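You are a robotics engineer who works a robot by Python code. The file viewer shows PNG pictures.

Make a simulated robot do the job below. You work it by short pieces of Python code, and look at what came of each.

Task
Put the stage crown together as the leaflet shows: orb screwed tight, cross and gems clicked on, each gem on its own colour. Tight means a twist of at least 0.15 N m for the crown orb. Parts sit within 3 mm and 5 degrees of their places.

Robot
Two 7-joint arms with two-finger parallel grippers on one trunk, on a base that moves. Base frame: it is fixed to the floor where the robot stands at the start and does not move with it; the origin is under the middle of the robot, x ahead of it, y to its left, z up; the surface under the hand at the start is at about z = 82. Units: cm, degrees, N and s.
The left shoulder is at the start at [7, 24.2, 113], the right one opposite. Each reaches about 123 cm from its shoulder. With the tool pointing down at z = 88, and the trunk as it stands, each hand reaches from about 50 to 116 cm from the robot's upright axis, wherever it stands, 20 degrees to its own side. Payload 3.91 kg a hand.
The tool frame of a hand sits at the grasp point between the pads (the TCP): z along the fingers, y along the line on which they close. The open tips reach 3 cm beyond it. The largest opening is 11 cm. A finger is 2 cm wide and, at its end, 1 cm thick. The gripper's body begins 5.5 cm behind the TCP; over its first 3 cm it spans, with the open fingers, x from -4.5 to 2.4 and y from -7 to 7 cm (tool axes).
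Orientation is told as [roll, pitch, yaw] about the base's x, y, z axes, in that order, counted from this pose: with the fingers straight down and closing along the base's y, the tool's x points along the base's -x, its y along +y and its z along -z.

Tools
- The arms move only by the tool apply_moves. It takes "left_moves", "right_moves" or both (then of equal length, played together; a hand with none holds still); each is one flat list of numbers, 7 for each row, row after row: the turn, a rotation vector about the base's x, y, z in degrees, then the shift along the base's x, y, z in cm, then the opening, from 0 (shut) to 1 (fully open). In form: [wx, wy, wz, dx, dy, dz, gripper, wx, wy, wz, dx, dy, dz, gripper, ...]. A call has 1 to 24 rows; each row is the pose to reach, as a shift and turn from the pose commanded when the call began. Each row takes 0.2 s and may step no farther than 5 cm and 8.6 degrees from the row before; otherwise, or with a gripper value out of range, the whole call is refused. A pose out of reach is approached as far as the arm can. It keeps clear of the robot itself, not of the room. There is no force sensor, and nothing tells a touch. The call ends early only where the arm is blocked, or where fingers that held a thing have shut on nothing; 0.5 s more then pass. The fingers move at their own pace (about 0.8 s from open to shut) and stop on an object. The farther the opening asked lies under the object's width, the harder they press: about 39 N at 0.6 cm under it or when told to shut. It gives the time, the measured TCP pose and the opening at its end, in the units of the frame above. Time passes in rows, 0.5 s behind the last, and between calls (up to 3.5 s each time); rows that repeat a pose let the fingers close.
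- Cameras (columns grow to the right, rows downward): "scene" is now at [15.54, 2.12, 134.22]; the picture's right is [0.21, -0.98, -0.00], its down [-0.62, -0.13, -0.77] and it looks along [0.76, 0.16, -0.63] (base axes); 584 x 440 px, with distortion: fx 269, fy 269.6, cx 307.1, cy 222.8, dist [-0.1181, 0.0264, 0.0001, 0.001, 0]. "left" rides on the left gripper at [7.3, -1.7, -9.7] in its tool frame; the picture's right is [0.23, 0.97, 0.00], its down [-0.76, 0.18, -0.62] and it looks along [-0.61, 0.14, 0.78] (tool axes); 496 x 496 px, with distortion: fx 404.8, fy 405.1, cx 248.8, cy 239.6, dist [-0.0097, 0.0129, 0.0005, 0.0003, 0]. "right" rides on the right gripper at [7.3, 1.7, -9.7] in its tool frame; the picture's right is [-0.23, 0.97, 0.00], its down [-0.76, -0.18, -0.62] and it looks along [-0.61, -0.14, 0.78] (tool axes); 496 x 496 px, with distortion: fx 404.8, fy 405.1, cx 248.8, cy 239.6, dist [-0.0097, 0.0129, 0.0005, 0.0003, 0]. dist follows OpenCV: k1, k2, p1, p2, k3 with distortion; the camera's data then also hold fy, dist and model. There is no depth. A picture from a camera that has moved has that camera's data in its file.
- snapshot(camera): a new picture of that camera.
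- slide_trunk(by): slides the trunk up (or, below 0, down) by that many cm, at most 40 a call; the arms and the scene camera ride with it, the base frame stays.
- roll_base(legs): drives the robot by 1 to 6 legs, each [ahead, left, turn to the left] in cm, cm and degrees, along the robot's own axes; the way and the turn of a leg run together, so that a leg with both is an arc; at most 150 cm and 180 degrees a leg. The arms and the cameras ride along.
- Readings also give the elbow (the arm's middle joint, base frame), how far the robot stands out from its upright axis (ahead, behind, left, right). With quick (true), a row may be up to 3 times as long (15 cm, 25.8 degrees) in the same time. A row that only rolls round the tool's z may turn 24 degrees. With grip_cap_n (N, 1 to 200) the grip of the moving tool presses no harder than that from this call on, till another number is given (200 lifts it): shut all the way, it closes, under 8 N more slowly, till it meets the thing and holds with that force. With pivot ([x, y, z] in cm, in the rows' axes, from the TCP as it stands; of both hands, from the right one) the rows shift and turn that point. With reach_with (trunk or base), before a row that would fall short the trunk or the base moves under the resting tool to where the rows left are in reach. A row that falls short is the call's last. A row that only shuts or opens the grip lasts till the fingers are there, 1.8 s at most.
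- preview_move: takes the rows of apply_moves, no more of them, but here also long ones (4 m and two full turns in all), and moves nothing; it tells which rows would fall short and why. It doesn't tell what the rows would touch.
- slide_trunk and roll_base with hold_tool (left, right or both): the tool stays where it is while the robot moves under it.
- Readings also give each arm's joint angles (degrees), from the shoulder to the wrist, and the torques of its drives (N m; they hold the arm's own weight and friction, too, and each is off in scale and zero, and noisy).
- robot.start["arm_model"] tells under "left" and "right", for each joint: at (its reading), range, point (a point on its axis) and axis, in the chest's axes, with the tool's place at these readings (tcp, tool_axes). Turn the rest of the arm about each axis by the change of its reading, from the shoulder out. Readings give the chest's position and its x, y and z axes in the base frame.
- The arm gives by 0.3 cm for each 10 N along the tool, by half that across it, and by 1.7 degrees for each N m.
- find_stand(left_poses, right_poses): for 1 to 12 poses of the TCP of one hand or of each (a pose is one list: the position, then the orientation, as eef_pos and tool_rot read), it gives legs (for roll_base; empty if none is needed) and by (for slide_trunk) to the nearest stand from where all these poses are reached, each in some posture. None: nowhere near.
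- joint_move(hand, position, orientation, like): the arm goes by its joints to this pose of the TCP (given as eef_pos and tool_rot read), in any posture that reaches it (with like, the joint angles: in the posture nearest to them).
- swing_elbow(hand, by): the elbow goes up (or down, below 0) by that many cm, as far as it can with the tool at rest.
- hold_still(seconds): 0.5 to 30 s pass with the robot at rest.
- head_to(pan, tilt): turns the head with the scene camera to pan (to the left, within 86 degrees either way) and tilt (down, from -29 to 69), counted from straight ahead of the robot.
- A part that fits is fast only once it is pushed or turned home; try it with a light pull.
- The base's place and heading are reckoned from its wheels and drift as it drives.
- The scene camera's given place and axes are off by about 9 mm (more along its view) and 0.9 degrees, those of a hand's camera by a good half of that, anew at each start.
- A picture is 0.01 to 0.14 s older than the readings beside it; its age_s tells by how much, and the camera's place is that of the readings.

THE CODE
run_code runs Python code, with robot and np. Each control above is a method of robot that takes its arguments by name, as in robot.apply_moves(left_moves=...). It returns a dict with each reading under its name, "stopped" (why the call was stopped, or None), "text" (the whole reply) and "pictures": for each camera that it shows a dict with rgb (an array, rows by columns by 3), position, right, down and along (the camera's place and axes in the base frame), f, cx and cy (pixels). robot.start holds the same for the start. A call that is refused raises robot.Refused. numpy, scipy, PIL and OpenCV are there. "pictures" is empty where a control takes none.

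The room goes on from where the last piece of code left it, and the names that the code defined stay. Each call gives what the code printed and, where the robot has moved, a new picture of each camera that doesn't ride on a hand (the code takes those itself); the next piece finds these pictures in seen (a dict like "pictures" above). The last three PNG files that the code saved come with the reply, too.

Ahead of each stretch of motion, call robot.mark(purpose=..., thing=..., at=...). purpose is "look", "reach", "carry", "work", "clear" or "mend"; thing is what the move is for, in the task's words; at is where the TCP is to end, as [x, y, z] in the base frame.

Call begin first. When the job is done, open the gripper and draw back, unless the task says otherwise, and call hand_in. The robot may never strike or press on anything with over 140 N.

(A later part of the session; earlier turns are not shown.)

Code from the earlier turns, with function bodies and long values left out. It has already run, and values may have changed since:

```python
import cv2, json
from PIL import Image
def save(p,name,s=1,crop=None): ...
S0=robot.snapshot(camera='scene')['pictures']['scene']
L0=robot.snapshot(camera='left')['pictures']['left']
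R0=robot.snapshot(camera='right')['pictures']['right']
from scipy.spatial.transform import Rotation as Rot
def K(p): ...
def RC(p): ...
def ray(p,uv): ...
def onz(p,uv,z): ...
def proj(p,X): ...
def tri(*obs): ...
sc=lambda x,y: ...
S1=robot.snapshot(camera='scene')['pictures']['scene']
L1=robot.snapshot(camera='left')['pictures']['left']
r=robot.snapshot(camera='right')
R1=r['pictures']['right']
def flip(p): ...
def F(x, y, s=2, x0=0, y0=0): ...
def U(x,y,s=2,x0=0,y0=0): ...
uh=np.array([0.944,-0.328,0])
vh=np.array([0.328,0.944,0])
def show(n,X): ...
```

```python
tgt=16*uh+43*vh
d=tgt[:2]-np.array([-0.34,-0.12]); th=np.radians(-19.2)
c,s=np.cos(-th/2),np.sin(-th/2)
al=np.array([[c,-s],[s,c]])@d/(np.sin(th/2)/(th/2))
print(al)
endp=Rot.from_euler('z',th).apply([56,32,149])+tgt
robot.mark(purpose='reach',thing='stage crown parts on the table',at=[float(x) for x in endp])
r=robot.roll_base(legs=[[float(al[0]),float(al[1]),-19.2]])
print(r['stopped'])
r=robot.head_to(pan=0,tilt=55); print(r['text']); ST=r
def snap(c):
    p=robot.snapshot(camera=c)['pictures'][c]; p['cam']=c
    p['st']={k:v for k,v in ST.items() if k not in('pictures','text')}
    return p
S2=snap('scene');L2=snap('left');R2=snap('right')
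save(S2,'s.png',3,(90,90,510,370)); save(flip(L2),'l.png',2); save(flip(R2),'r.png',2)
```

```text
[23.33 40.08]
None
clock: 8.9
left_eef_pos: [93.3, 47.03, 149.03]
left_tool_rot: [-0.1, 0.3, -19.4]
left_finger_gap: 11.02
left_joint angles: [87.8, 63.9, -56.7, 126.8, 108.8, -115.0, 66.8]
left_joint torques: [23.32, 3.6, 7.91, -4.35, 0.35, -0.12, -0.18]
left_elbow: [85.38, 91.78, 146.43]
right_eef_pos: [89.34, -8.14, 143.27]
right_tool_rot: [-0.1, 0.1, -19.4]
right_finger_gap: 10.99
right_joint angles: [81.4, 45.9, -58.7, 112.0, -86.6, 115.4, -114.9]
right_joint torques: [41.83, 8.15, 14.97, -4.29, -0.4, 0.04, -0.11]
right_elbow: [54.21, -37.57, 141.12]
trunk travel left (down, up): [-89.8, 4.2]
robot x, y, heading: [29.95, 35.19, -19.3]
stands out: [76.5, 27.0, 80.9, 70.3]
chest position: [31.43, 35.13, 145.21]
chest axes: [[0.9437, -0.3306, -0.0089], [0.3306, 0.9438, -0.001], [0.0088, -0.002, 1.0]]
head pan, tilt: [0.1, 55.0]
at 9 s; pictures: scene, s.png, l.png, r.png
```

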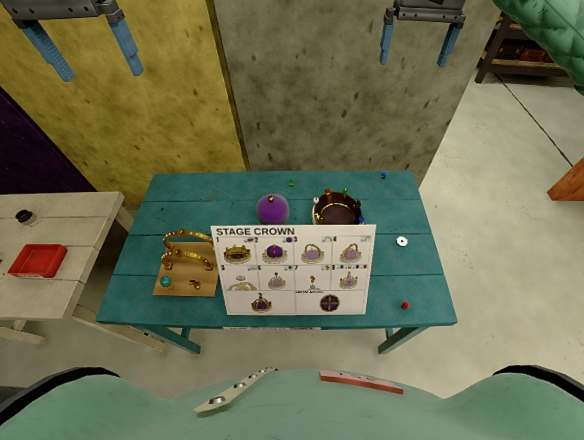

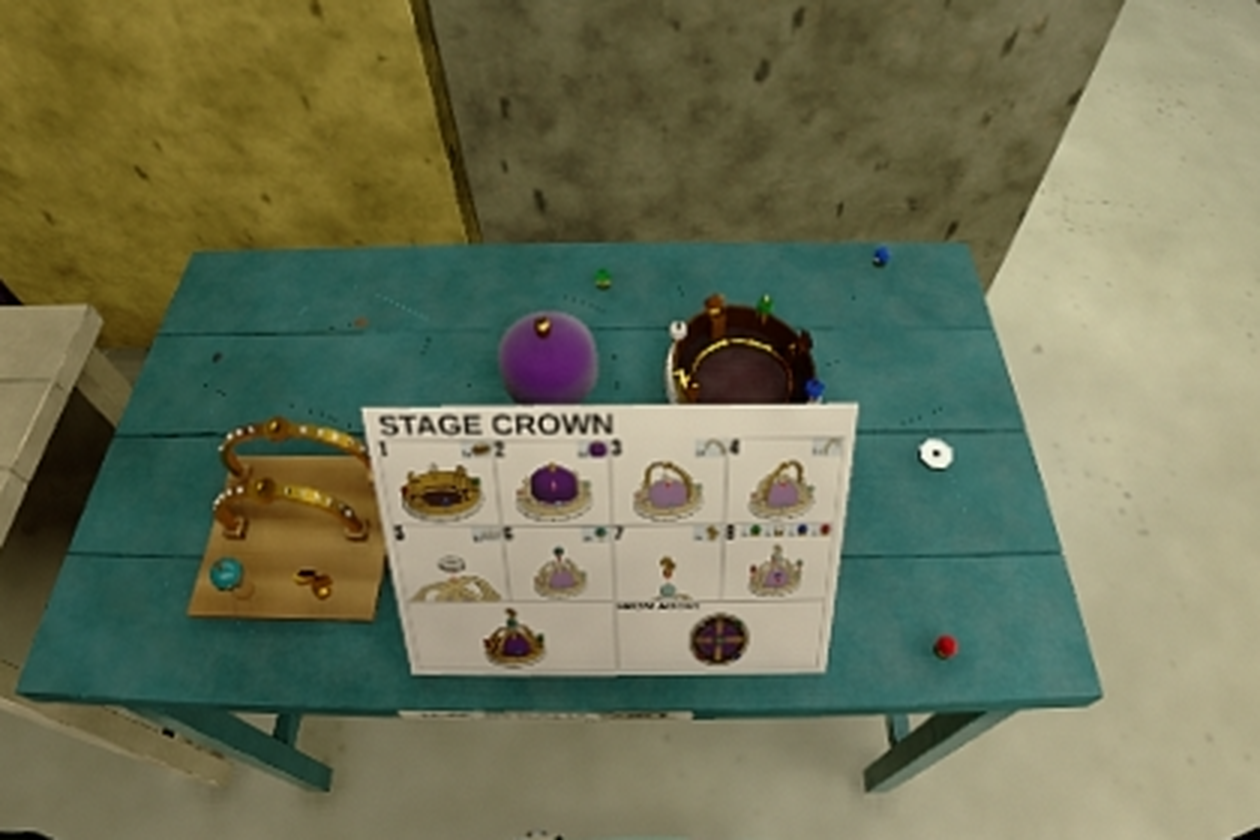

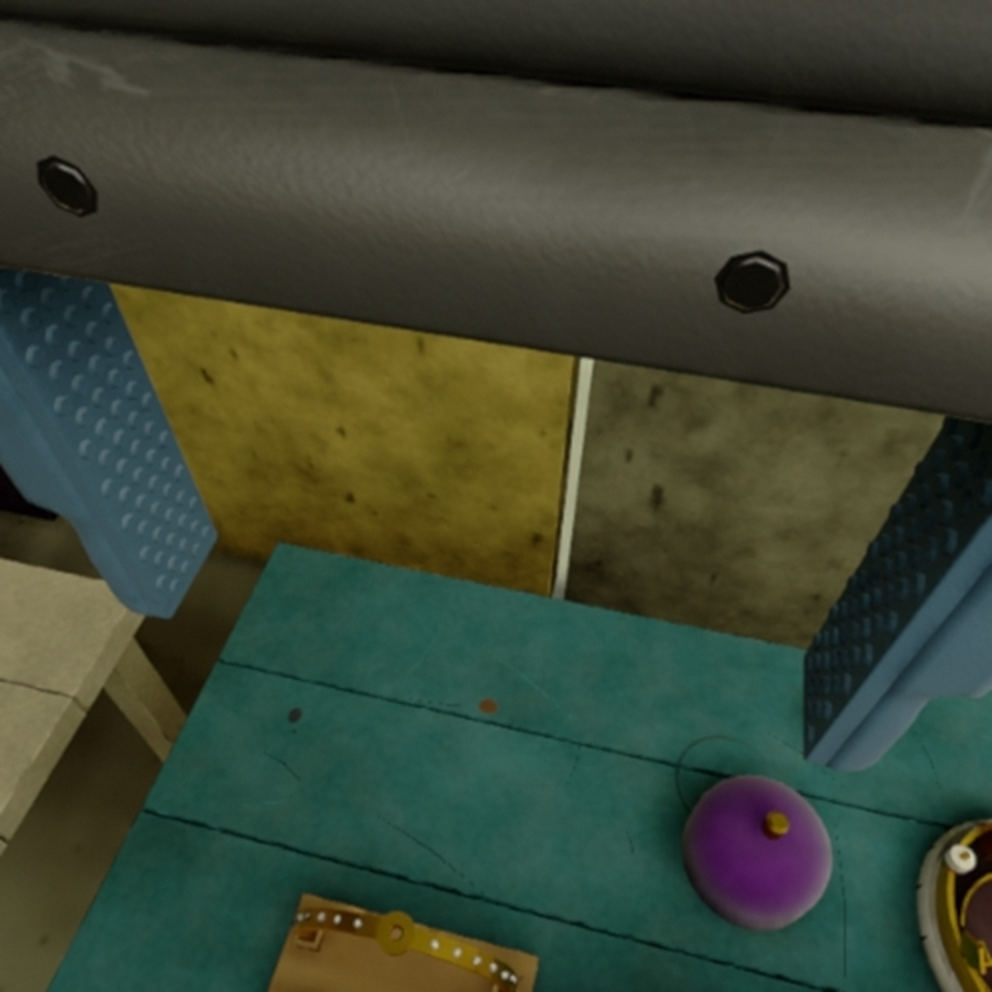

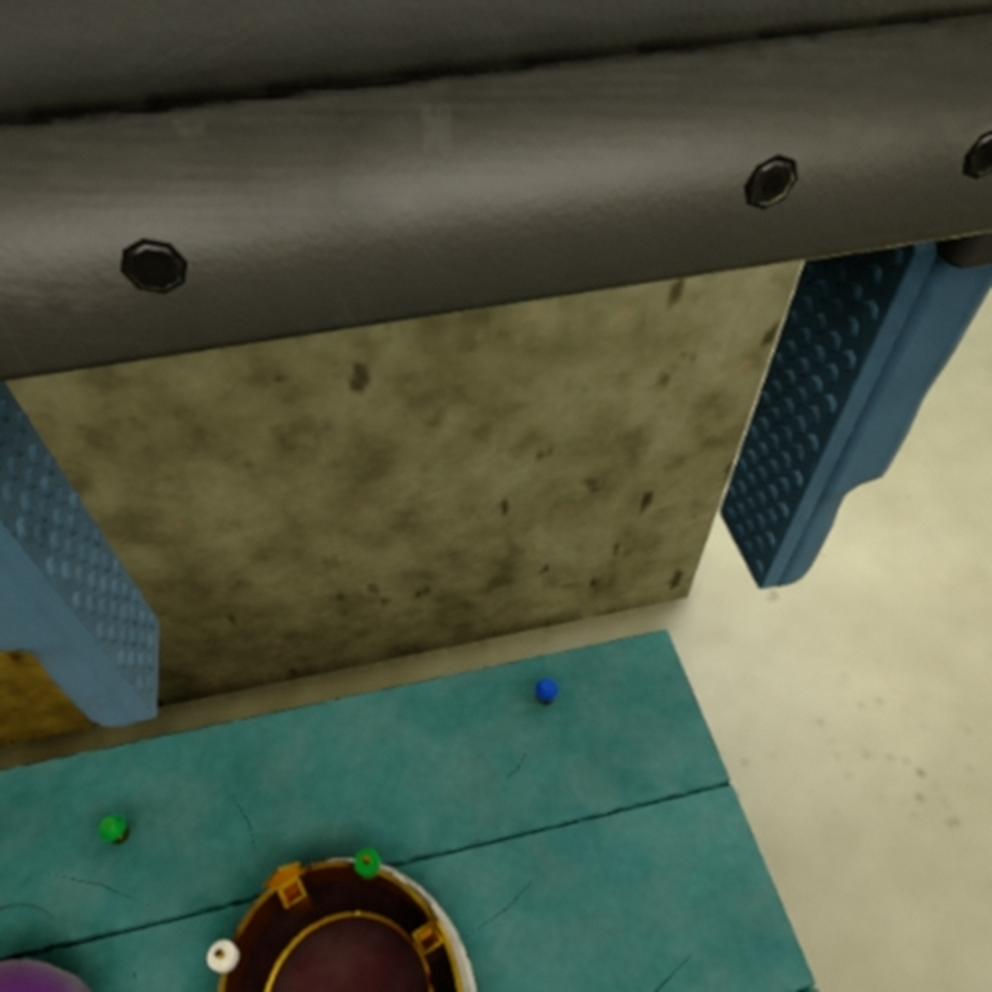

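```python
from scipy.spatial.transform import Slerp
from scipy.interpolate import PchipInterpolator
from scipy.optimize import least_squares
RT0=np.diag([-1.,1,-1])
def RT(rpy): return Rot.from_euler('xyz',rpy,degrees=True).as_matrix()@RT0
def rpy(R): return Rot.from_matrix(R@RT0).as_euler('xyz',degrees=True)
def Y(y): return RT([0,0,y])
def UV(u,v,z): return np.linalg.solve(np.stack([uh,vh,[0,0,1]]),[u,v,z])
def meas(h,st=None):
    st=st or ST; return np.array(st[h+'_eef_pos'],float),RT(st[h+'_tool_rot'])
CMD={h:list(meas(h))+[1.0] for h in('left','right')}
def plan(h,wps,step=4.0,rstep=7.5,n=None,ease=True):
    # wps: list of (pos,R or None,grip or None); smooth path through them
    P=[CMD[h][0]];Rs=[CMD[h][1]];G=[CMD[h][2]]
    for p,R,g in wps:
        P.append(np.array(p,float));Rs.append(Rs[-1] if R is None else R);G.append(G[-1] if g is None else g)
    c=[0]
    for i in range(1,len(P)):
        c.append(c[-1]+max(np.linalg.norm(P[i]-P[i-1])/step,np.degrees(Rot.from_matrix(Rs[i]@Rs[i-1].T).magnitude())/rstep,0.3))
    N=n or int(np.ceil(c[-1]+(0.9 if ease else 0)))
    w=np.ones(N)
    if ease and N>2: w[0]=w[-1]=0.55
    t=np.minimum(np.cumsum(w)/w.sum()*c[-1],c[-1])
    pp=PchipInterpolator(c,np.array(P))(t); rr=Slerp(c,Rot.from_matrix(Rs))(t).as_matrix(); gg=np.interp(t,c,G)
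    return list(zip(pp,rr,gg))
def rows(h,tr):
    out=[]
    for p,R,g in tr: out+=list(Rot.from_matrix(R@CMD[h][1].T).as_rotvec(degrees=True))+list(p-CMD[h][0])+[g]
    return [float(x) for x in out]
def stat(h):
    print(h,'pos',np.array(ST[h+'_eef_pos']),'rot',ST[h+'_tool_rot'],'gap',ST[h+'_finger_gap'],'| cmd',CMD[h][0],rpy(CMD[h][1]),'\n   q',ST[h+'_joint angles'],'tau',ST[h+'_joint torques'],'elb',ST[h+'_elbow'])
LOG=[]
def run(left=None,right=None,**kw):
    global ST
    T={h:t for h,t in(('left',left),('right',right)) if t}
    N=max(len(t) for t in T.values())
    for h in T: T[h]=T[h]+[T[h][-1]]*(N-len(T[h]))
    for i in range(0,N,24):
        r=robot.apply_moves(**{h+'_moves':rows(h,T[h][i:i+24]) for h in T},**kw); ST=r
        for h in T: CMD[h]=list(T[h][i:i+24][-1])
        LOG.append(({k:v for k,v in r.items() if k!='pictures'},{h:list(CMD[h]) for h in CMD}))
        if r['stopped']:
            print('STOPPED',r['stopped'],r['text'])
            for h in T: CMD[h][:2]=meas(h)
            break
    for h in T: stat(h)
    return r
def prev(left=None,right=None):
    T={h:t for h,t in(('left',left),('right',right)) if t}
    for h in T:
        t=T[h]; k=int(np.ceil(len(t)/24)); t=t[::-1][::k][::-1]
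        print(robot.preview_move(**{h+'_moves':rows(h,t)})['text'])
def mark(pu,th,at): robot.mark(purpose=pu,thing=th,at=[float(x) for x in at])
s3=lambda x,y:U(x,y,3,90,90)
knob=show('knob',tri((L2,F(777,822)),(S2,s3(543,324))))
show('white set',tri((L2,F(961,857)),(R2,F(223,955)),(S2,s3(678,328))))
show('green gem',tri((R2,F(113,828)),(S2,s3(603,275))))
show('blue gem',tri((R2,F(546,689)),(S2,s3(881,255))))
show('hub2',tri((L2,F(396,933)),(S2,s3(278,428))))
tr=plan('left',[(UV(87,68,116),Y(-105),0.75)])
prev(left=tr)
mark('reach','velvet cap',tr[-1][0])
r=run(left=tr); print(r['pictures'].keys())
L3=snap('left'); save(flip(L3),'l.png',2)
```

```text
knob [103.92  23.16  92.76] uv 90.5 56.0 [0.06 0.06]
white set [102.09   6.52  87.27] uv 94.2 39.6 [1.15 0.97 0.61]
green gem [119.31  11.58  81.23] uv 108.8 50.1 [0.2 0.2]
blue gem [109.98 -27.28  81.48] uv 112.8 10.3 [0.27 0.27]
hub2 [99.02 53.6  93.55] uv 75.9 83.1 [0. 0.]
every row is in reach
left pos [104.19  35.63 116.11] rot [0.1, -0.3, -104.8] gap 8.33 | cmd [104.57  35.7  116.  ] [   0.    0. -105.] 
   q [72.6, 54.2, -79.2, 115.0, 78.9, -90.7, -25.7] tau [29.22, 10.88, 10.91, 2.26, 0.22, -0.18, -0.21] elb [89.86, 84.46, 135.5]
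dict_keys([])
at 13 s; pictures: scene, l.png
```

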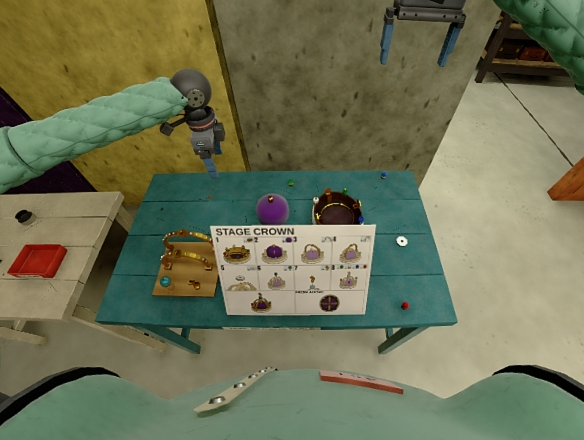

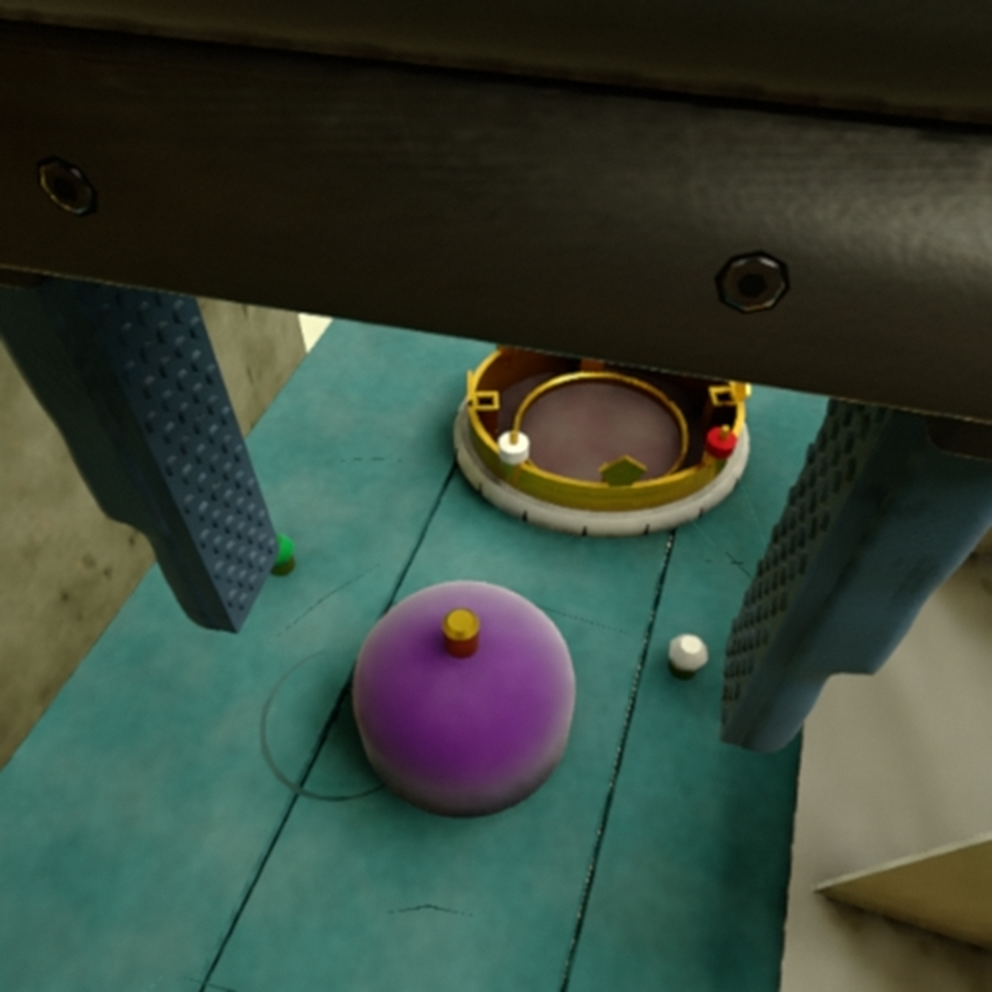

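```python
from PIL import ImageDraw
CMD['left'][:2]=meas('left')
def f2r(x,y): return (495-x,495-y)
def tile(p,c,half=20,size=400,marks=None,gamma=1.0,grid=10):
    # c in flipped px (hand) or raw px (scene); labelled ticks
    img=p['rgb'] if p['rgb'].shape[1]==584 else flip(p)
    s=size/(2*half); x0,y0=c[0]-half,c[1]-half
    M=np.array([[s,0,-x0*s],[0,s,-y0*s]])
    o=cv2.warpAffine(img,M,(size,size),flags=cv2.INTER_CUBIC)
    if gamma!=1: o=(255*(o/255.)**gamma).astype(np.uint8)
    im=Image.fromarray(o);d=ImageDraw.Draw(im)
    for x in range(int(np.ceil(x0/grid))*grid,int(x0+2*half)+1,grid):
        d.line([((x-x0)*s,0),((x-x0)*s,8)],fill='white');d.text(((x-x0)*s+2,8),str(x),fill='white')
    for y in range(int(np.ceil(y0/grid))*grid,int(y0+2*half)+1,grid):
        d.line([(0,(y-y0)*s),(8,(y-y0)*s)],fill='white');d.text((10,(y-y0)*s-4),str(y),fill='white')
    for m in (marks if marks is not None else []):
        m=np.atleast_2d(m)
        q=[((a-x0)*s,(b-y0)*s) for a,b in m]
        if len(q)==1:
            a,b=q[0]; d.line([(a-5,b),(a+5,b)],fill='magenta');d.line([(a,b-5),(a,b+5)],fill='magenta')
        else: d.line(q,fill='cyan')
    return im
def sheet(ts,name,cols=3):
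    w=ts[0].width; rws=(len(ts)+cols-1)//cols
    im=Image.new('RGB',(w*cols,w*rws))
    for i,t in enumerate(ts): im.paste(t,((i%cols)*w,(i//cols)*w))
    im.save(name)
sheet([tile(L2,(90,290),40,gamma=.7),tile(L2,(410,360),40,gamma=.7),tile(L3,(120,300),40,gamma=.7),tile(L3,(370,350),40,gamma=.7),tile(R2,(70,340),40,gamma=.7),tile(R2,(380,270),40,gamma=.7)],'a.png')
tile(L3,(300,220),80,1120).save('b.png')
for uv in[(514,425),(600,373),(688,440),(560,382),(660,393)]: print(onz(L3,F(*uv),83))
for uv in[(460,815),(400,795),(530,790)]: print(onz(L3,F(*uv),82))
show('white gem',onz(L3,F(688,652),83.5))
```

```text
[101.96   0.71  83.  ]
[94.96 -4.81 83.  ]
[89.35  2.61 83.  ]
[98.18 -3.87 83.  ]
[90.61 -2.4  83.  ]
[106.04  28.77  82.  ]
[109.29  27.61  82.  ]
[102.23  27.54  82.  ]
white gem [92.58 20.19 83.5 ] uv 80.8 49.4 None
at 13 s; pictures: a.png, b.png
```

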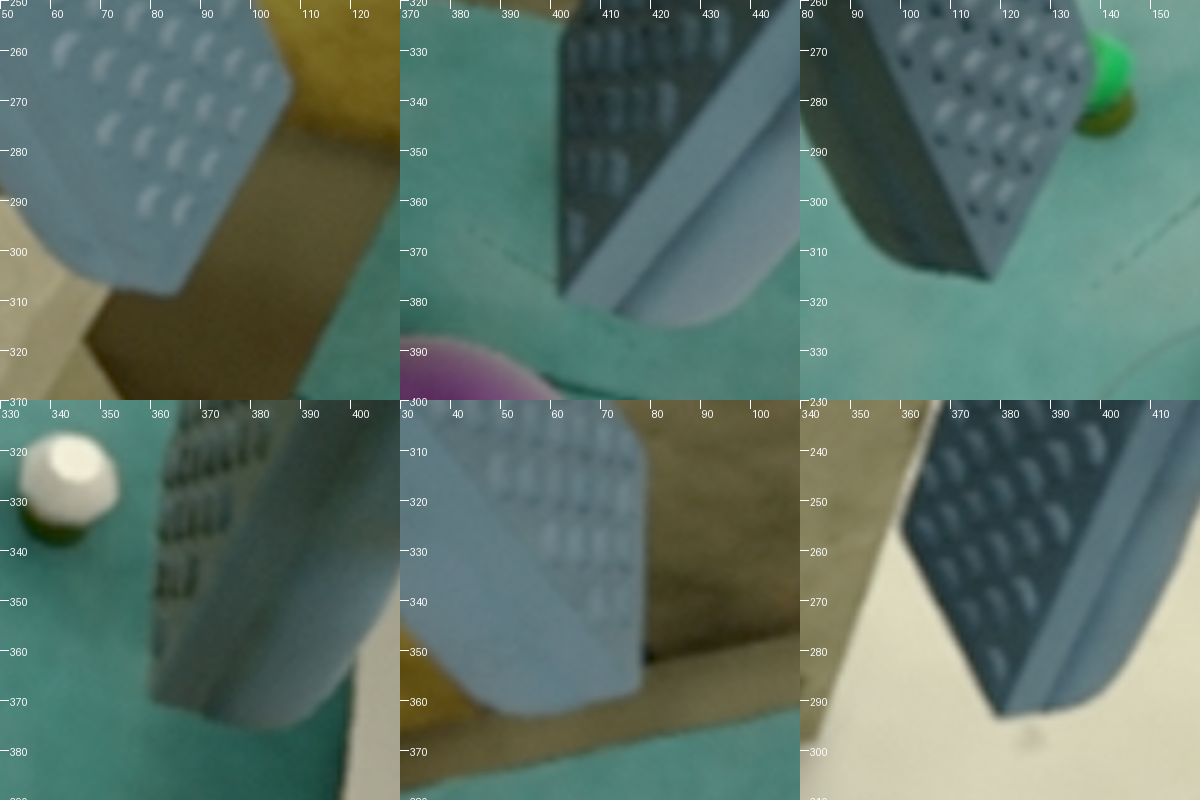

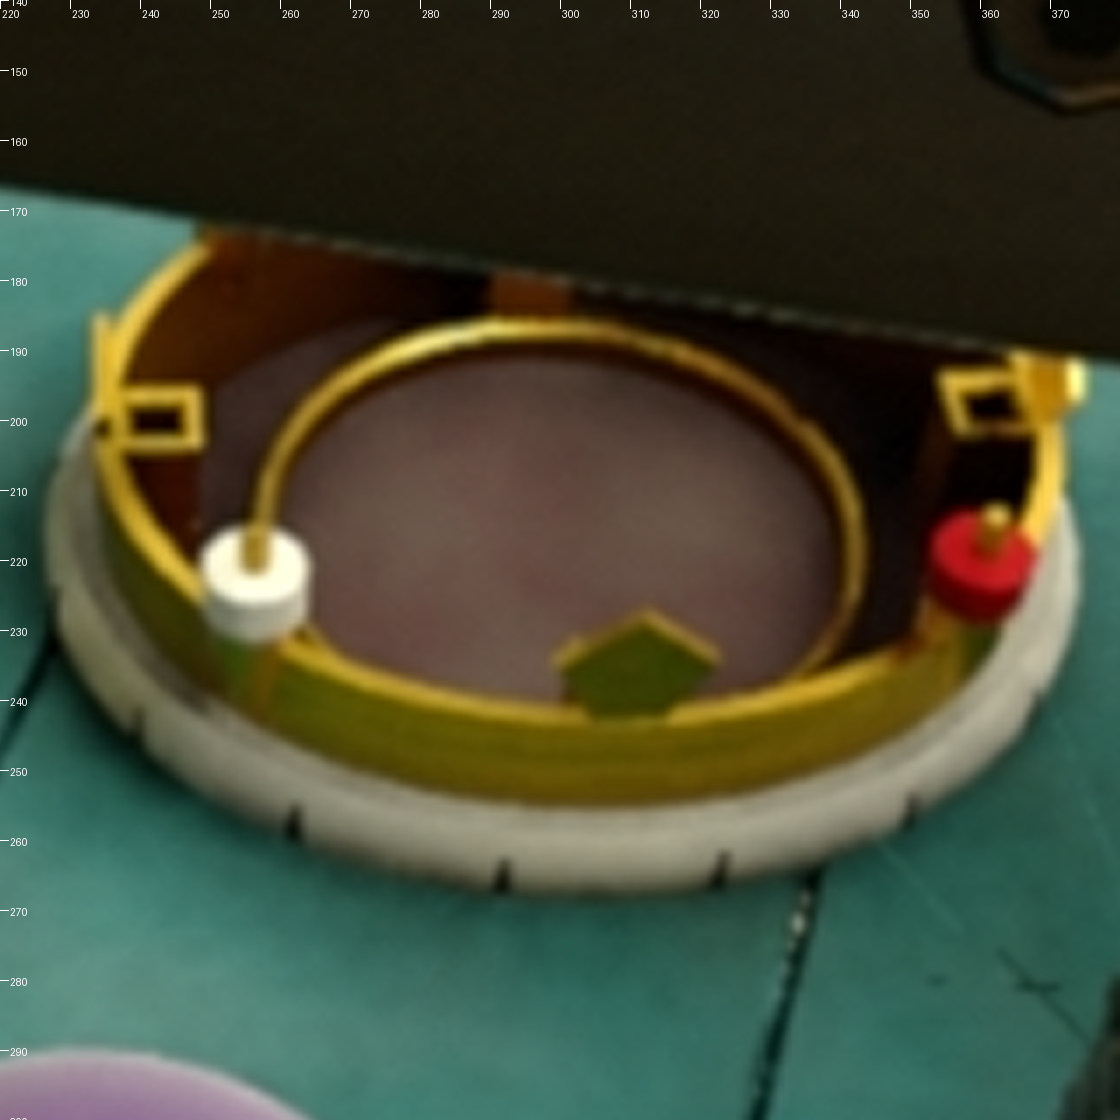

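```python
for p,c in((L0,'left'),(L1,'left'),(R0,'right'),(R1,'right'),(S0,'scene'),(S1,'scene')): p['cam']=c;p['pre']=True
# nominal mounts
NOM={}
for h,ps in(('left',[L2,L3]),('right',[R2])):
    ts=[];Rs=[]
    for p in ps:
        t,R=meas(h,p['st']); ts.append(R.T@(p['position']-t)); Rs.append(R.T@RC(p)); print(h,ts[-1],Rs[-1].T.ravel().round(4).tolist())
    p=L0 if h=='left' else R0
    t,R=meas(h,robot.start); ts.append(R.T@(p['position']-t)); Rs.append(R.T@RC(p)); print(h,ts[-1],Rs[-1].T.ravel().round(4).tolist())
    NOM[h]=(np.mean(ts,0),Rot.from_matrix(Rs).mean().as_matrix())
FING=[('left',11.02,-1,1,(108.6,267.0)),('left',11.02,1,1,(85.5,309.0)),('left',11.02,-1,-1,(401.8,326.5)),('left',11.02,1,-1,(401.6,379.6)),
('left',8.33,1,1,(118.5,316.3)),('left',8.33,1,-1,(359.6,370.2)),
('right',10.99,-1,1,(79.4,311.0)),('right',10.99,1,1,(78.0,358.3)),('right',10.99,-1,-1,(360.2,256.2)),('right',10.99,1,-1,(379.3,293.6))]
def pc(p,c):
    c=np.atleast_2d(c);x=c[:,0]/c[:,2];y=c[:,1]/c[:,2];k1,k2,p1,p2,k3=p['dist'];r2=x*x+y*y;f=1+k1*r2+k2*r2*r2
    uv=np.stack([p['f']*(x*f+2*p1*x*y+p2*(r2+2*x*x))+p['cx'],p['fy']*(y*f+p1*(r2+2*y*y)+2*p2*x*y)+p['cy']],1)
    return uv if p['cam']=='scene' else 495-uv
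REF={'left':L2,'right':R2}
def ptool(h,X,d):
    t,R=NOM[h]; t=t+R@d[:3]; R=R@Rot.from_rotvec(d[3:],degrees=True).as_matrix()
    return pc(REF[h],(np.atleast_2d(X)-t)@R)
def res(x):
    D={'left':x[:6],'right':x[6:12]};o=[]
    for h,g,sx,sy,uv in FING: o+=list((ptool(h,[sx*x[12],sy*(g/2+x[13]),3],D[h])[0]-uv)/0.5)
    return np.r_[o,x[:12]/np.tile([.3]*3+[.35]*3,2),x[13]/0.05]
s=least_squares(res,np.r_[np.zeros(12),1,0]);print(s.x,s.fun)
sheet([tile(L2,(388,412),20),tile(L2,(480,430),20),tile(L3,(231,316),20),tile(R2,(111,477),20),tile(R2,(146,443),20),tile(R2,(184,431),20),tile(R2,(214,468),20),tile(R2,(57,414),20),tile(L1,(346,263),20)],'a.png')
```

```text
left [ 7.27 -1.62 -9.54] [0.2285, 0.9735, -0.0008, -0.7606, 0.178, -0.6243, -0.6077, 0.1433, 0.7812]
left [ 7.37 -1.56 -9.69] [0.2292, 0.9734, -0.0022, -0.7624, 0.1781, -0.6221, -0.6052, 0.1443, 0.7829]
left [ 7.28 -1.73 -9.64] [0.2259, 0.9741, 0.0013, -0.7613, 0.1774, -0.6237, -0.6078, 0.14, 0.7816]
right [ 7.15  1.64 -9.62] [-0.2255, 0.9742, 0.0016, -0.7622, -0.1754, -0.6231, -0.6067, -0.1417, 0.7822]
right [ 7.23  1.68 -9.65] [-0.2268, 0.9739, 0.0007, -0.7628, -0.1772, -0.6219, -0.6056, -0.1416, 0.7831]
[-0.3   0.22  0.19  0.07  0.2  -0.35 -0.5  -0.33 -0.64  0.03 -0.13  0.37  0.96  0.05] [-0.56  0.46 -1.31 -0.45  0.25  1.3   0.34 -0.8   1.77  0.38 -0.49 -0.76 -0.43 -0.67  0.48  0.21 -1.27 -1.01  1.2   1.47 -1.01  0.73  0.65  0.2
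  0.58 -1.01 -1.65 -1.08 -2.13  0.09 -0.37  1.05  0.96]
at 13 s; pictures: a.png
```

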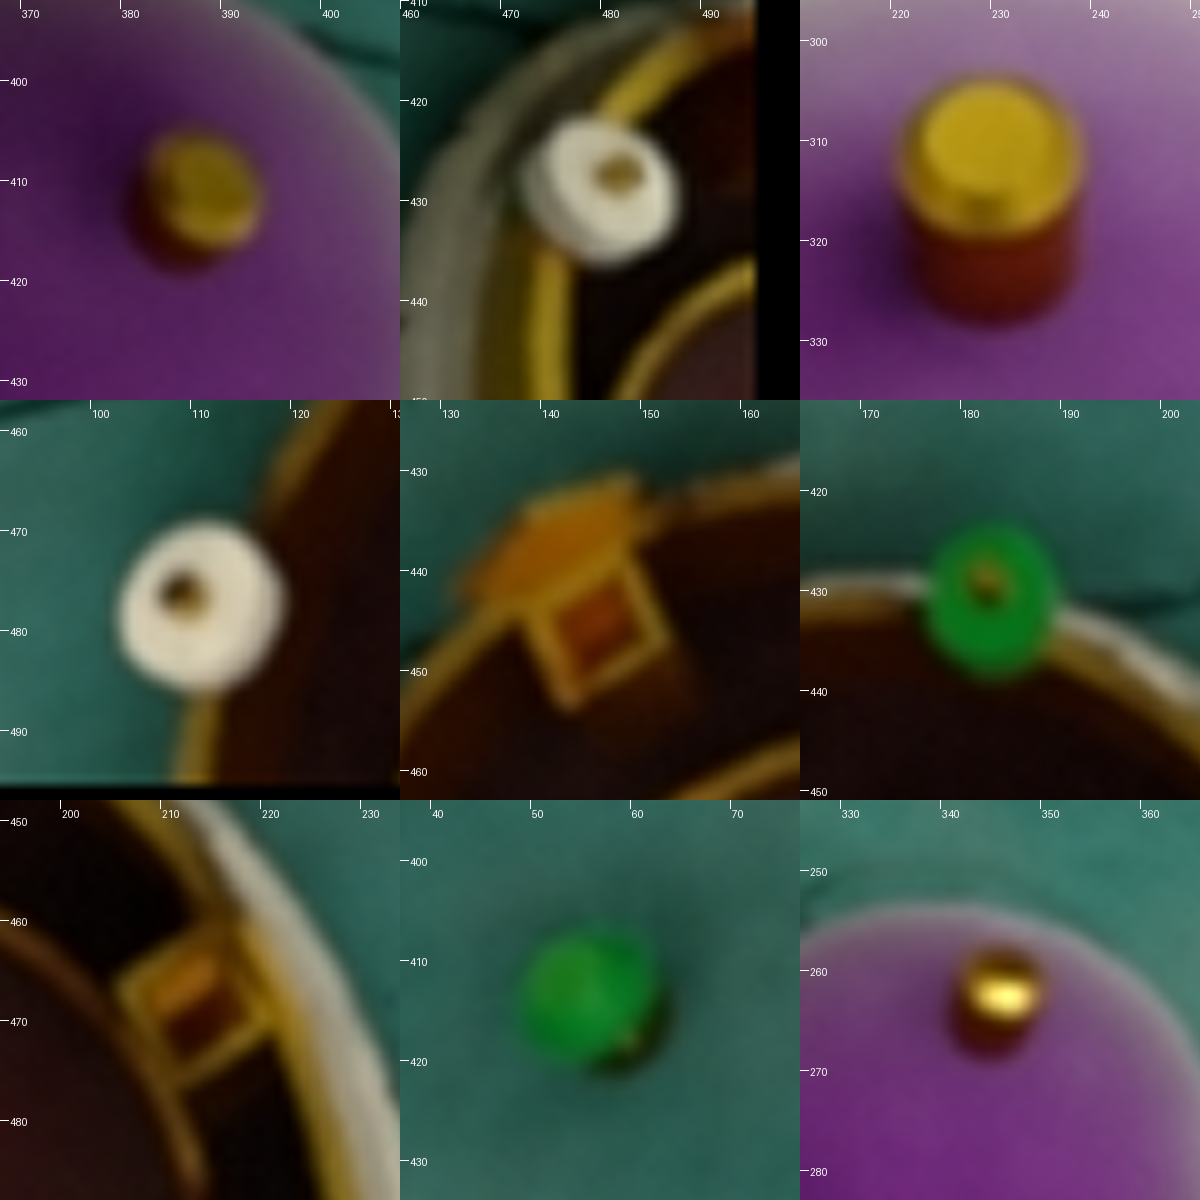

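```python
NOM['left']=(np.array([7.28,-1.68,-9.66]),NOM['left'][1]);NOM['right']=(np.array([7.28,1.68,-9.66]),NOM['right'][1])
V=dict(L0=L0,L1=L1,L2=L2,L3=L3,R0=R0,R1=R1,R2=R2)
OBS=[]
def ob(v,sig=0.5,**k):
    for n,uv in k.items(): OBS.append((v,n,np.array(uv,float),sig))
ob('L2',knob=(388.9,410.7),wset=(481.0,428.3))
ob('L3',knob=(229.9,311.3),wset=(256.4,220.5),rset=(360.6,218.2),s1=(243.0,199.6),s3=(361.2,197.5))
ob('R2',wset=(110.2,477.5),s1=(145.6,445.3),gset=(183.1,430.2),s2=(214.0,468.0),ggem=(55.7,413.6))
ob('L1',knob=(346.2,261.4))
g=lambda x,y:(10+(x+.5)/7-.5,300+(y+.5)/7-.5)
ob('R1',s1=g(562,216),s4=g(258,587),gset=g(774,197),rset=g(272,838),bset=g(802,708))
ob('R1',0.8,s2=g(851,456),s3=g(563,853),ros=(211.3,460.7),bgem=(229.3,291.3))
ob('R0',0.8,ros=(495-308.2,495-108.3),bgem=(495-274,495-328),gset=(495-441.6,495-296))
ob('R2',0.8,bgem=(272.8,344.3),tBR=(333,315.2))
ob('R1',0.8,tBR=(297.5,284.2));ob('R0',0.8,tBR=(495-178,495-330.5))
ob('L1',0.8,spot1=(260.4,219),spot2=(190.5,204.2),ggem=(389.7,252.3),hub2=(196.9,247.5),lfc=(196,397.5))
ob('L2',0.8,spot1=(243.8,352.7),spot2=(147.2,357.5),hub2=(198,466.3))
ob('L0',0.8,lfc=(495-324.3,495-187))
DC={'left':s.x[:6].copy(),'right':s.x[6:12].copy()};PT={};VN={};ODO=np.zeros(3);FW=[0.96,0.05]
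def campose(p,d,odo,vn):
    R=RC(p);t=np.array(p['position'],float)
    t=t+R@d[:3];R=R@Rot.from_rotvec(d[3:],degrees=True).as_matrix()
    t=t+vn[:3];R=Rot.from_rotvec(vn[3:],degrees=True).as_matrix()@R
    if p.get('pre'):
        Q=Rot.from_euler('z',odo[2],degrees=True).as_matrix();t=Q@t+[odo[0],odo[1],0];R=Q@R
    return t,R
def C(v,usevn=True):
    p=V[v];t,R=campose(p,DC[p['cam']],ODO,VN.get(v,np.zeros(6)) if usevn else np.zeros(6))
    q=dict(p);q.update(position=t,right=R[:,0],down=R[:,1],along=R[:,2]);return q
def P(v,X):
    q=C(v) if isinstance(v,str) else v; return pc(q,(np.atleast_2d(X)-q['position'])@RC(q))
def Z(v,uv,z): return onz(C(v),f2r(*uv),z)
def T(*o): return tri(*[(C(v),f2r(*uv)) for v,uv in o])
EXTRA=[]
def BA(sp=0.04,sr=0.07,verbose=True):
    global ODO,FW
    from collections import Counter
    cnt=Counter(n for v,n,uv,sg in OBS);names=[n for n in cnt if cnt[n]>1]
    O=[o for o in OBS if o[1] in names];vs=sorted({o[0] for o in O})
    for n in names:
        if n not in PT: PT[n]=T(*[(v,uv) for v,m,uv,sg in O if m==n])[0]
    x0=np.r_[DC['left'],DC['right'],FW,ODO,np.concatenate([VN.get(v,np.zeros(6)) for v in vs]),np.concatenate([PT[n] for n in names])]
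    k=17+6*len(vs)
    byv={v:([names.index(o[1]) for o in O if o[0]==v],np.array([o[2] for o in O if o[0]==v]),np.array([o[3] for o in O if o[0]==v])) for v in vs}
    fg={h:np.array([[g,sx,sy,*uv] for hh,g,sx,sy,uv in FING if hh==h]) for h in DC}
    def res(x,det=False):
        D={'left':x[:6],'right':x[6:12]};o=[];X=x[k:].reshape(-1,3);dd={}
        for h,a in fg.items():
            e=ptool(h,np.c_[a[:,1]*x[12],a[:,2]*(a[:,0]/2+x[13]),a[:,0]*0+3],D[h])-a[:,3:];o.append(e.ravel()/0.7);dd[h]=e
        for i,v in enumerate(vs):
            t,R=campose(V[v],D[V[v]['cam']],x[14:17],x[17+6*i:23+6*i]);ix,uv,sg=byv[v]
            e=pc(V[v],(X[ix]-t)@R)-uv;o.append((e/sg[:,None]).ravel());dd[v]=e
        if det: return dd
        pts=dict(zip(names,X))
        for f in EXTRA:o.append(np.atleast_1d(f(pts)))
        return np.concatenate(o+[x[:12]/np.tile([.3,.3,.5]+[.35]*3,2),[x[13]/0.05],x[14:17]/2,x[17:k]/np.tile([sp]*3+[sr]*3,len(vs))])
    s=least_squares(res,x0,method='lm');x=s.x
    DC['left']=x[:6];DC['right']=x[6:12];FW=x[12:14];ODO=x[14:17]
    sd=np.sqrt(np.diag(np.linalg.inv(s.jac.T@s.jac)))
    for i,v in enumerate(vs):VN[v]=x[17+6*i:23+6*i]
    for i,n in enumerate(names):
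        PT[n]=x[k+3*i:k+3*i+3]
        if verbose is True or (verbose and n in verbose):print(n,PT[n],'+-',sd[k+3*i:k+3*i+3])
    print('DC',x[:12],'\nsd',sd[:12],FW,ODO,'chi2',2*s.cost,'dof',len(s.fun)-len(x))
    for v,e in res(x,True).items():
        for j in np.where(np.abs(e).max(1)>1.1)[0]: print('  big',v,names[byv[v][0][j]] if v in byv else j,e[j])
BA()
```

```text
knob [105.44  22.05  91.43] +- [0.08 0.17 0.35]
wset [102.14   6.24  87.88] +- [0.11 0.16 0.26]
rset [88.53  6.06 87.89] +- [0.14 0.18 0.25]
s1 [103.87   0.33  86.16] +- [0.12 0.18 0.28]
s3 [87.04  0.29 86.3 ] +- [0.15 0.2  0.27]
gset [102.23  -5.5   87.74] +- [0.18 0.19 0.28]
s2 [95.33 -6.91 86.57] +- [0.19 0.19 0.56]
ggem [117.4   11.16  83.56] +- [0.31 0.2  0.55]
ros [ 77.76 -17.46  83.44] +- [0.36 0.24 0.99]
bgem [107.94 -26.67  83.84] +- [0.3  0.26 0.38]
tBR [107.36 -41.14  82.02] +- [0.34 0.34 0.44]
spot1 [122.66  44.13  81.51] +- [0.46 0.18 0.84]
spot2 [123.48  63.75  81.59] +- [0.52 0.3  0.97]
hub2 [99.87 53.05 93.54] +- [0.2  0.15 0.65]
lfc [73.3  45.76 82.29] +- [0.52 0.35 0.89]
DC [-0.21 -0.02  0.24 -0.7   0.05 -0.49 -0.55 -0.19 -0.5   0.36  0.05  0.39] 
sd [0.03 0.03 0.11 0.13 0.11 0.09 0.06 0.04 0.11 0.14 0.21 0.11] [0.96 0.03] [0.3  0.2  0.13] chi2 39.68422002457643 dof 46
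  big R1 s3 [-0.45  1.35]
at 13 s; pictures: none, as the robot has not moved
```

```python
def circ(c,r,n=60,ry=None):
    a=np.linspace(0,2*np.pi,n);return np.array(c,float)+np.c_[r*np.cos(a),(ry or r)*np.sin(a),0*a]
b=lambda x,y:(220+x/7,140+y/7)
ring=[('L3',b(*q)) for q in[(268,490),(300,420),(400,353),(520,328),(650,343),(760,390),(835,470),(856,550),(835,630)]]+[('R1',g(*q)) for q in[(348,590),(380,510),(440,428),(540,365),(650,341),(740,357),(810,410),(700,778),(640,803),(450,790),(380,740),(350,670)]]+[('R2',(179,457)),('R2',(150,466)),('R2',(205,466))]
def rr(x): return [np.linalg.norm(Z(v,uv,x[2])[:2]-x[:2])-x[3] for v,uv in ring]
s_=least_squares(rr,[95.4,0.3,84,6]);print(s_.x,s_.fun)
k=PT['knob']
ms=[circ([k[0],k[1],82],5.7),circ([k[0],k[1],85],5.7),circ(k,0.9),circ(k-[0,0,1.8],0.9),circ(s_.x[:3],s_.x[3])]
sheet([tile(L3,(232,348),70,600,[P('L3',m) for m in ms]),tile(L2,(380,425),50,600,[P('L2',m) for m in ms]),tile(L3,(300,220),80,600,[P('L3',m) for m in ms]),tile(R1,(90,380),80,600,[P('R1',m) for m in ms])],'a.png',2)
```

```text
[95.4   0.26 82.96  6.26] [-0.03 -0.   -0.08 -0.06 -0.03  0.09  0.06 -0.    0.    0.08  0.02  0.1  -0.01 -0.04 -0.04 -0.06  0.09 -0.01 -0.23 -0.05 -0.   -0.16  0.13  0.26]
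at 13 s; pictures: a.png
```

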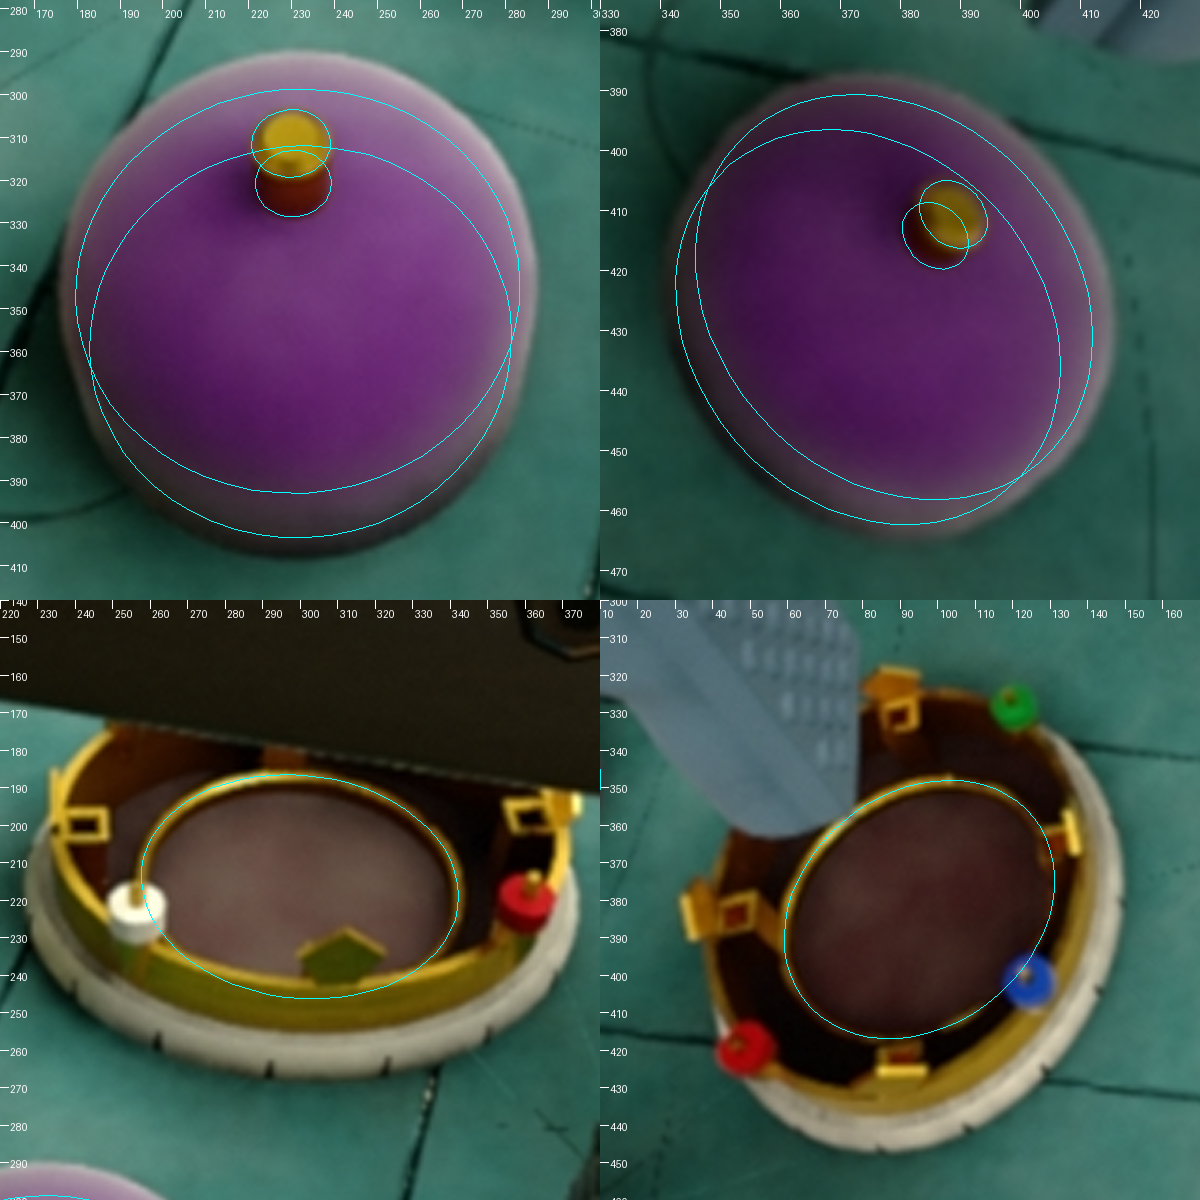

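```python
AM=robot.start['arm_model']
def FK(h,q,full=False):
    m=AM[h];R=np.eye(3);t=np.zeros(3);pts=[];axs=[]
    for i in range(7):
        a=np.array(m['axis'][i]);a=a/np.linalg.norm(a);p=np.array(m['point'][i])
        pts.append(R@p+t);axs.append(R@a)
        Q=Rot.from_rotvec(a*np.radians(q[i]-m['at'][i])).as_matrix()
        t=t+R@(p-Q@p);R=R@Q
    Cx=np.array(ST['chest axes']).T;c=np.array(ST['chest position'])
    tcp=Cx@(R@np.array(m['tcp'])+t)+c;Rt=Cx@R@np.array(m['tool_axes']).T
    if full: return tcp,Rt,np.array(pts)@Cx.T+c,np.array(axs)@Cx.T
    return tcp,Rt
def IK(h,p,R,q):
    q=np.array(q,float)
    for it in range(60):
        t,Rt,pts,axs=FK(h,q,True)
        e=np.r_[(p-t)/30,Rot.from_matrix(R@Rt.T).as_rotvec()]
        if np.linalg.norm(e)<1e-4:break
        J=np.vstack([np.cross(axs,t-pts).T/30,axs.T])
        q+=np.degrees(np.clip(J.T@np.linalg.solve(J@J.T+1e-3*np.eye(6),e),-.2,.2))
    return q,np.linalg.norm(e)
def sim(h,tr,q=None,every=99):
    q=ST[h+'_joint angles'] if q is None else q
    for i,(p,R,g_) in enumerate(tr):
        q,e=IK(h,p,R,q)
        if i==len(tr)-1 or i%every==every-1:
            pts=FK(h,q,True)[2];print(i,q.round(0),round(e,3),'elbow',pts[3].round(0),'wrist',pts[5].round(0))
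    return q
print(FK('left',ST['left_joint angles'])[0],ST['left_eef_pos'],FK('right',ST['right_joint angles'])[0],ST['right_eef_pos'])
def mount(h):
    t,R=NOM[h];d=DC[h];return t+R@d[:3],R@Rot.from_rotvec(d[3:],degrees=True).as_matrix()
def vcam(h,p,R):
    t,Q=mount(h);q=dict(REF[h]);M=R@Q;q.update(position=p+R@t,right=M[:,0],down=M[:,1],along=M[:,2]);return q
def lookpose(h,cpos,target,Rn,px=(235,350)):
    d0=ray(vcam(h,np.zeros(3),Rn),f2r(*px))[1];d1=np.array(target,float)-cpos;d1/=np.linalg.norm(d1)
    ax=np.cross(d0,d1);R=Rot.from_rotvec(ax/np.linalg.norm(ax)*np.arccos(d0@d1)).as_matrix()@Rn
    return np.array(cpos)-R@mount(h)[0],R
CMD['right'][:2]=meas('right')
for cp in([78,-19,116],[82,-24,116],[84,-24,112]):
  for y in(-19,0,20):
    p,R=lookpose('right',np.array(cp,float),[95.4,0.3,88],Y(y));print(cp,y,p,rpy(R));sim('right',plan('right',[(p,R,1)]))
    print(P(vcam('right',p,R),[PT['s1'],PT['s2'],PT['s3'],[95.4,7.5,86.3],[95.4,.3,96],[95.4,.3,101]]).round(0).tolist())
```

```text
[103.52  35.9  116.81] [104.19, 35.63, 116.11] [ 88.33  -7.86 143.88] [89.26, -8.25, 143.26]
[78, -19, 116] -19 [ 86.26 -13.93 107.76] [38.89 -1.98 -1.36]
9 [  44.   57.  -54.  103.  -77.   76. -165.] 0.0 elbow [ 37. -39. 124.] wrist [ 85. -26. 123.]
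[[229.0, 285.0], [307.0, 316.0], [270.0, 445.0], [193.0, 387.0], [170.0, 326.0], [116.0, 307.0]]
[78, -19, 116] 0 [ 86.28 -13.18 108.28] [ 30.07 -10.02  12.46]
9 [  47.   57.  -57.  106.  -84.   77. -175.] 0.0 elbow [ 38. -39. 125.] wrist [ 86. -23. 124.]
[[249.0, 286.0], [314.0, 340.0], [240.0, 453.0], [185.0, 372.0], [180.0, 308.0], [137.0, 274.0]]
[78, -19, 116] 20 [ 86.04 -12.39 108.69] [ 19.21 -15.62  27.85]
9 [  50.   57.  -60.  109.  -91.   77. -186.] 0.0 elbow [ 39. -40. 126.] wrist [ 85. -20. 126.]
[[267.0, 293.0], [314.0, 365.0], [210.0, 450.0], [181.0, 355.0], [196.0, 293.0], [165.0, 248.0]]
[82, -24, 116] -19 [ 88.98 -17.42 107.64] [45.4   3.73  3.07]
10 [  46.   52.  -53.   92.  -70.   87. -171.] 0.0 elbow [ 41. -38. 122.] wrist [ 91. -31. 121.]
[[229.0, 279.0], [302.0, 319.0], [270.0, 442.0], [200.0, 379.0], [166.0, 341.0], [110.0, 334.0]]
[82, -24, 116] 0 [ 88.99 -16.71 108.26] [37.49 -6.25 16.17]
9 [  49.   53.  -55.   95.  -76.   87. -184.] 0.0 elbow [ 42. -38. 124.] wrist [ 91. -28. 123.]
[[251.0, 281.0], [309.0, 341.0], [241.0, 449.0], [193.0, 367.0], [173.0, 320.0], [124.0, 296.0]]
[82, -24, 116] 20 [ 88.73 -15.97 108.78] [ 27.29 -14.01  30.85]
9 [  50.   54.  -58.   99.  -82.   85. -196.] 0.0 elbow [ 41. -39. 125.] wrist [ 90. -26. 125.]
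[[271.0, 289.0], [309.0, 366.0], [210.0, 446.0], [191.0, 353.0], [186.0, 302.0], [148.0, 265.0]]
[84, -24, 112] -19 [ 90.73 -16.64 104.1 ] [49.41  3.67  5.15]
10 [  45.   49.  -54.   86.  -68.   88. -176.] 0.0 elbow [ 43. -36. 120.] wrist [ 93. -31. 116.]
[[231.0, 271.0], [307.0, 317.0], [273.0, 452.0], [202.0, 379.0], [154.0, 343.0], [88.0, 338.0]]
[84, -24, 112] 0 [ 90.72 -15.97 104.78] [41.34 -7.25 17.62]
10 [  47.   49.  -56.   90.  -74.   87. -189.] 0.0 elbow [ 43. -36. 121.] wrist [ 93. -28. 119.]
[[255.0, 274.0], [314.0, 341.0], [240.0, 460.0], [195.0, 367.0], [162.0, 318.0], [103.0, 293.0]]
[84, -24, 112] 20 [ 90.43 -15.27 105.34] [ 30.86 -15.95  31.84]
10 [  49.   51.  -58.   94.  -81.   85. -201.] 0.0 elbow [ 43. -37. 123.] wrist [ 92. -26. 121.]
[[278.0, 283.0], [314.0, 367.0], [206.0, 456.0], [192.0, 353.0], [176.0, 297.0], [129.0, 256.0]]
at 13 s; pictures: none, as the robot has not moved
```

```python
pV,RV=lookpose('right',np.array([76,-20,117.]),[95.4,0.3,88],Y(45),px=(225,345));print(pV,rpy(RV))
print(P(vcam('right',pV,RV),[PT['s1'],PT['s2'],PT['s3'],[95.4,7.5,86.3],[95.4,.3,96],[95.4,.3,101],PT['ros']]).round(0).tolist())
q0=np.array(ST['right_joint angles']);q1,e=IK('right',pV,RV,[60,57,-66,110,85,-80,-15]);print(q1,e)
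for a in np.linspace(0,1,11):
    t,R,pts,_=FK('right',q0+(q1-q0)*a,True);print(t.round(0),R[:,2],pts[5].round(0),round(t@uh),round(t@vh),round(np.linalg.norm(t-(CMD['right'][0]*(1-a)+pV*a))))
```

```text
[ 83.84 -12.82 110.01] [  2.51 -18.39  46.92]
[[272.0, 307.0], [290.0, 386.0], [170.0, 422.0], [175.0, 332.0], [211.0, 280.0], [201.0, 231.0], [301.0, 755.0]]
[ 54.55  62.23 -67.06 116.92  79.18 -72.   -16.29] 1.1303636451450795e-07
[ 88.  -8. 144.] [ 0.01 -0.   -1.  ] [ 88.  -8. 163.] 86 22 1
[ 88.  -1. 142.] [-0.03  0.42 -0.91] [ 88.  -9. 159.] 83 28 8
[ 87.   4. 143.] [-0.05  0.76 -0.65] [ 88. -10. 156.] 81 33 15
[ 89.   7. 147.] [ 0.02  0.96 -0.28] [ 88. -12. 152.] 81 35 21
[ 92.   6. 149.] [0.21 0.98 0.06] [ 88. -13. 148.] 85 36 26
[ 96.   2. 149.] [0.49 0.84 0.24] [ 87. -14. 145.] 90 34 28
[101.  -3. 145.] [0.76 0.61 0.2 ] [ 86. -15. 141.] 96 30 27
[102.  -8. 137.] [ 0.92  0.39 -0.05] [ 85. -16. 138.] 99 26 24
[100. -12. 127.] [ 0.87  0.25 -0.42] [ 84. -16. 134.] 98 22 18
[ 94. -13. 117.] [ 0.61  0.21 -0.76] [ 82. -17. 131.] 93 18 10
[ 84. -13. 110.] [ 0.18  0.26 -0.95] [ 80. -18. 128.] 83 15 0
at 13 s; pictures: none, as the robot has not moved
```

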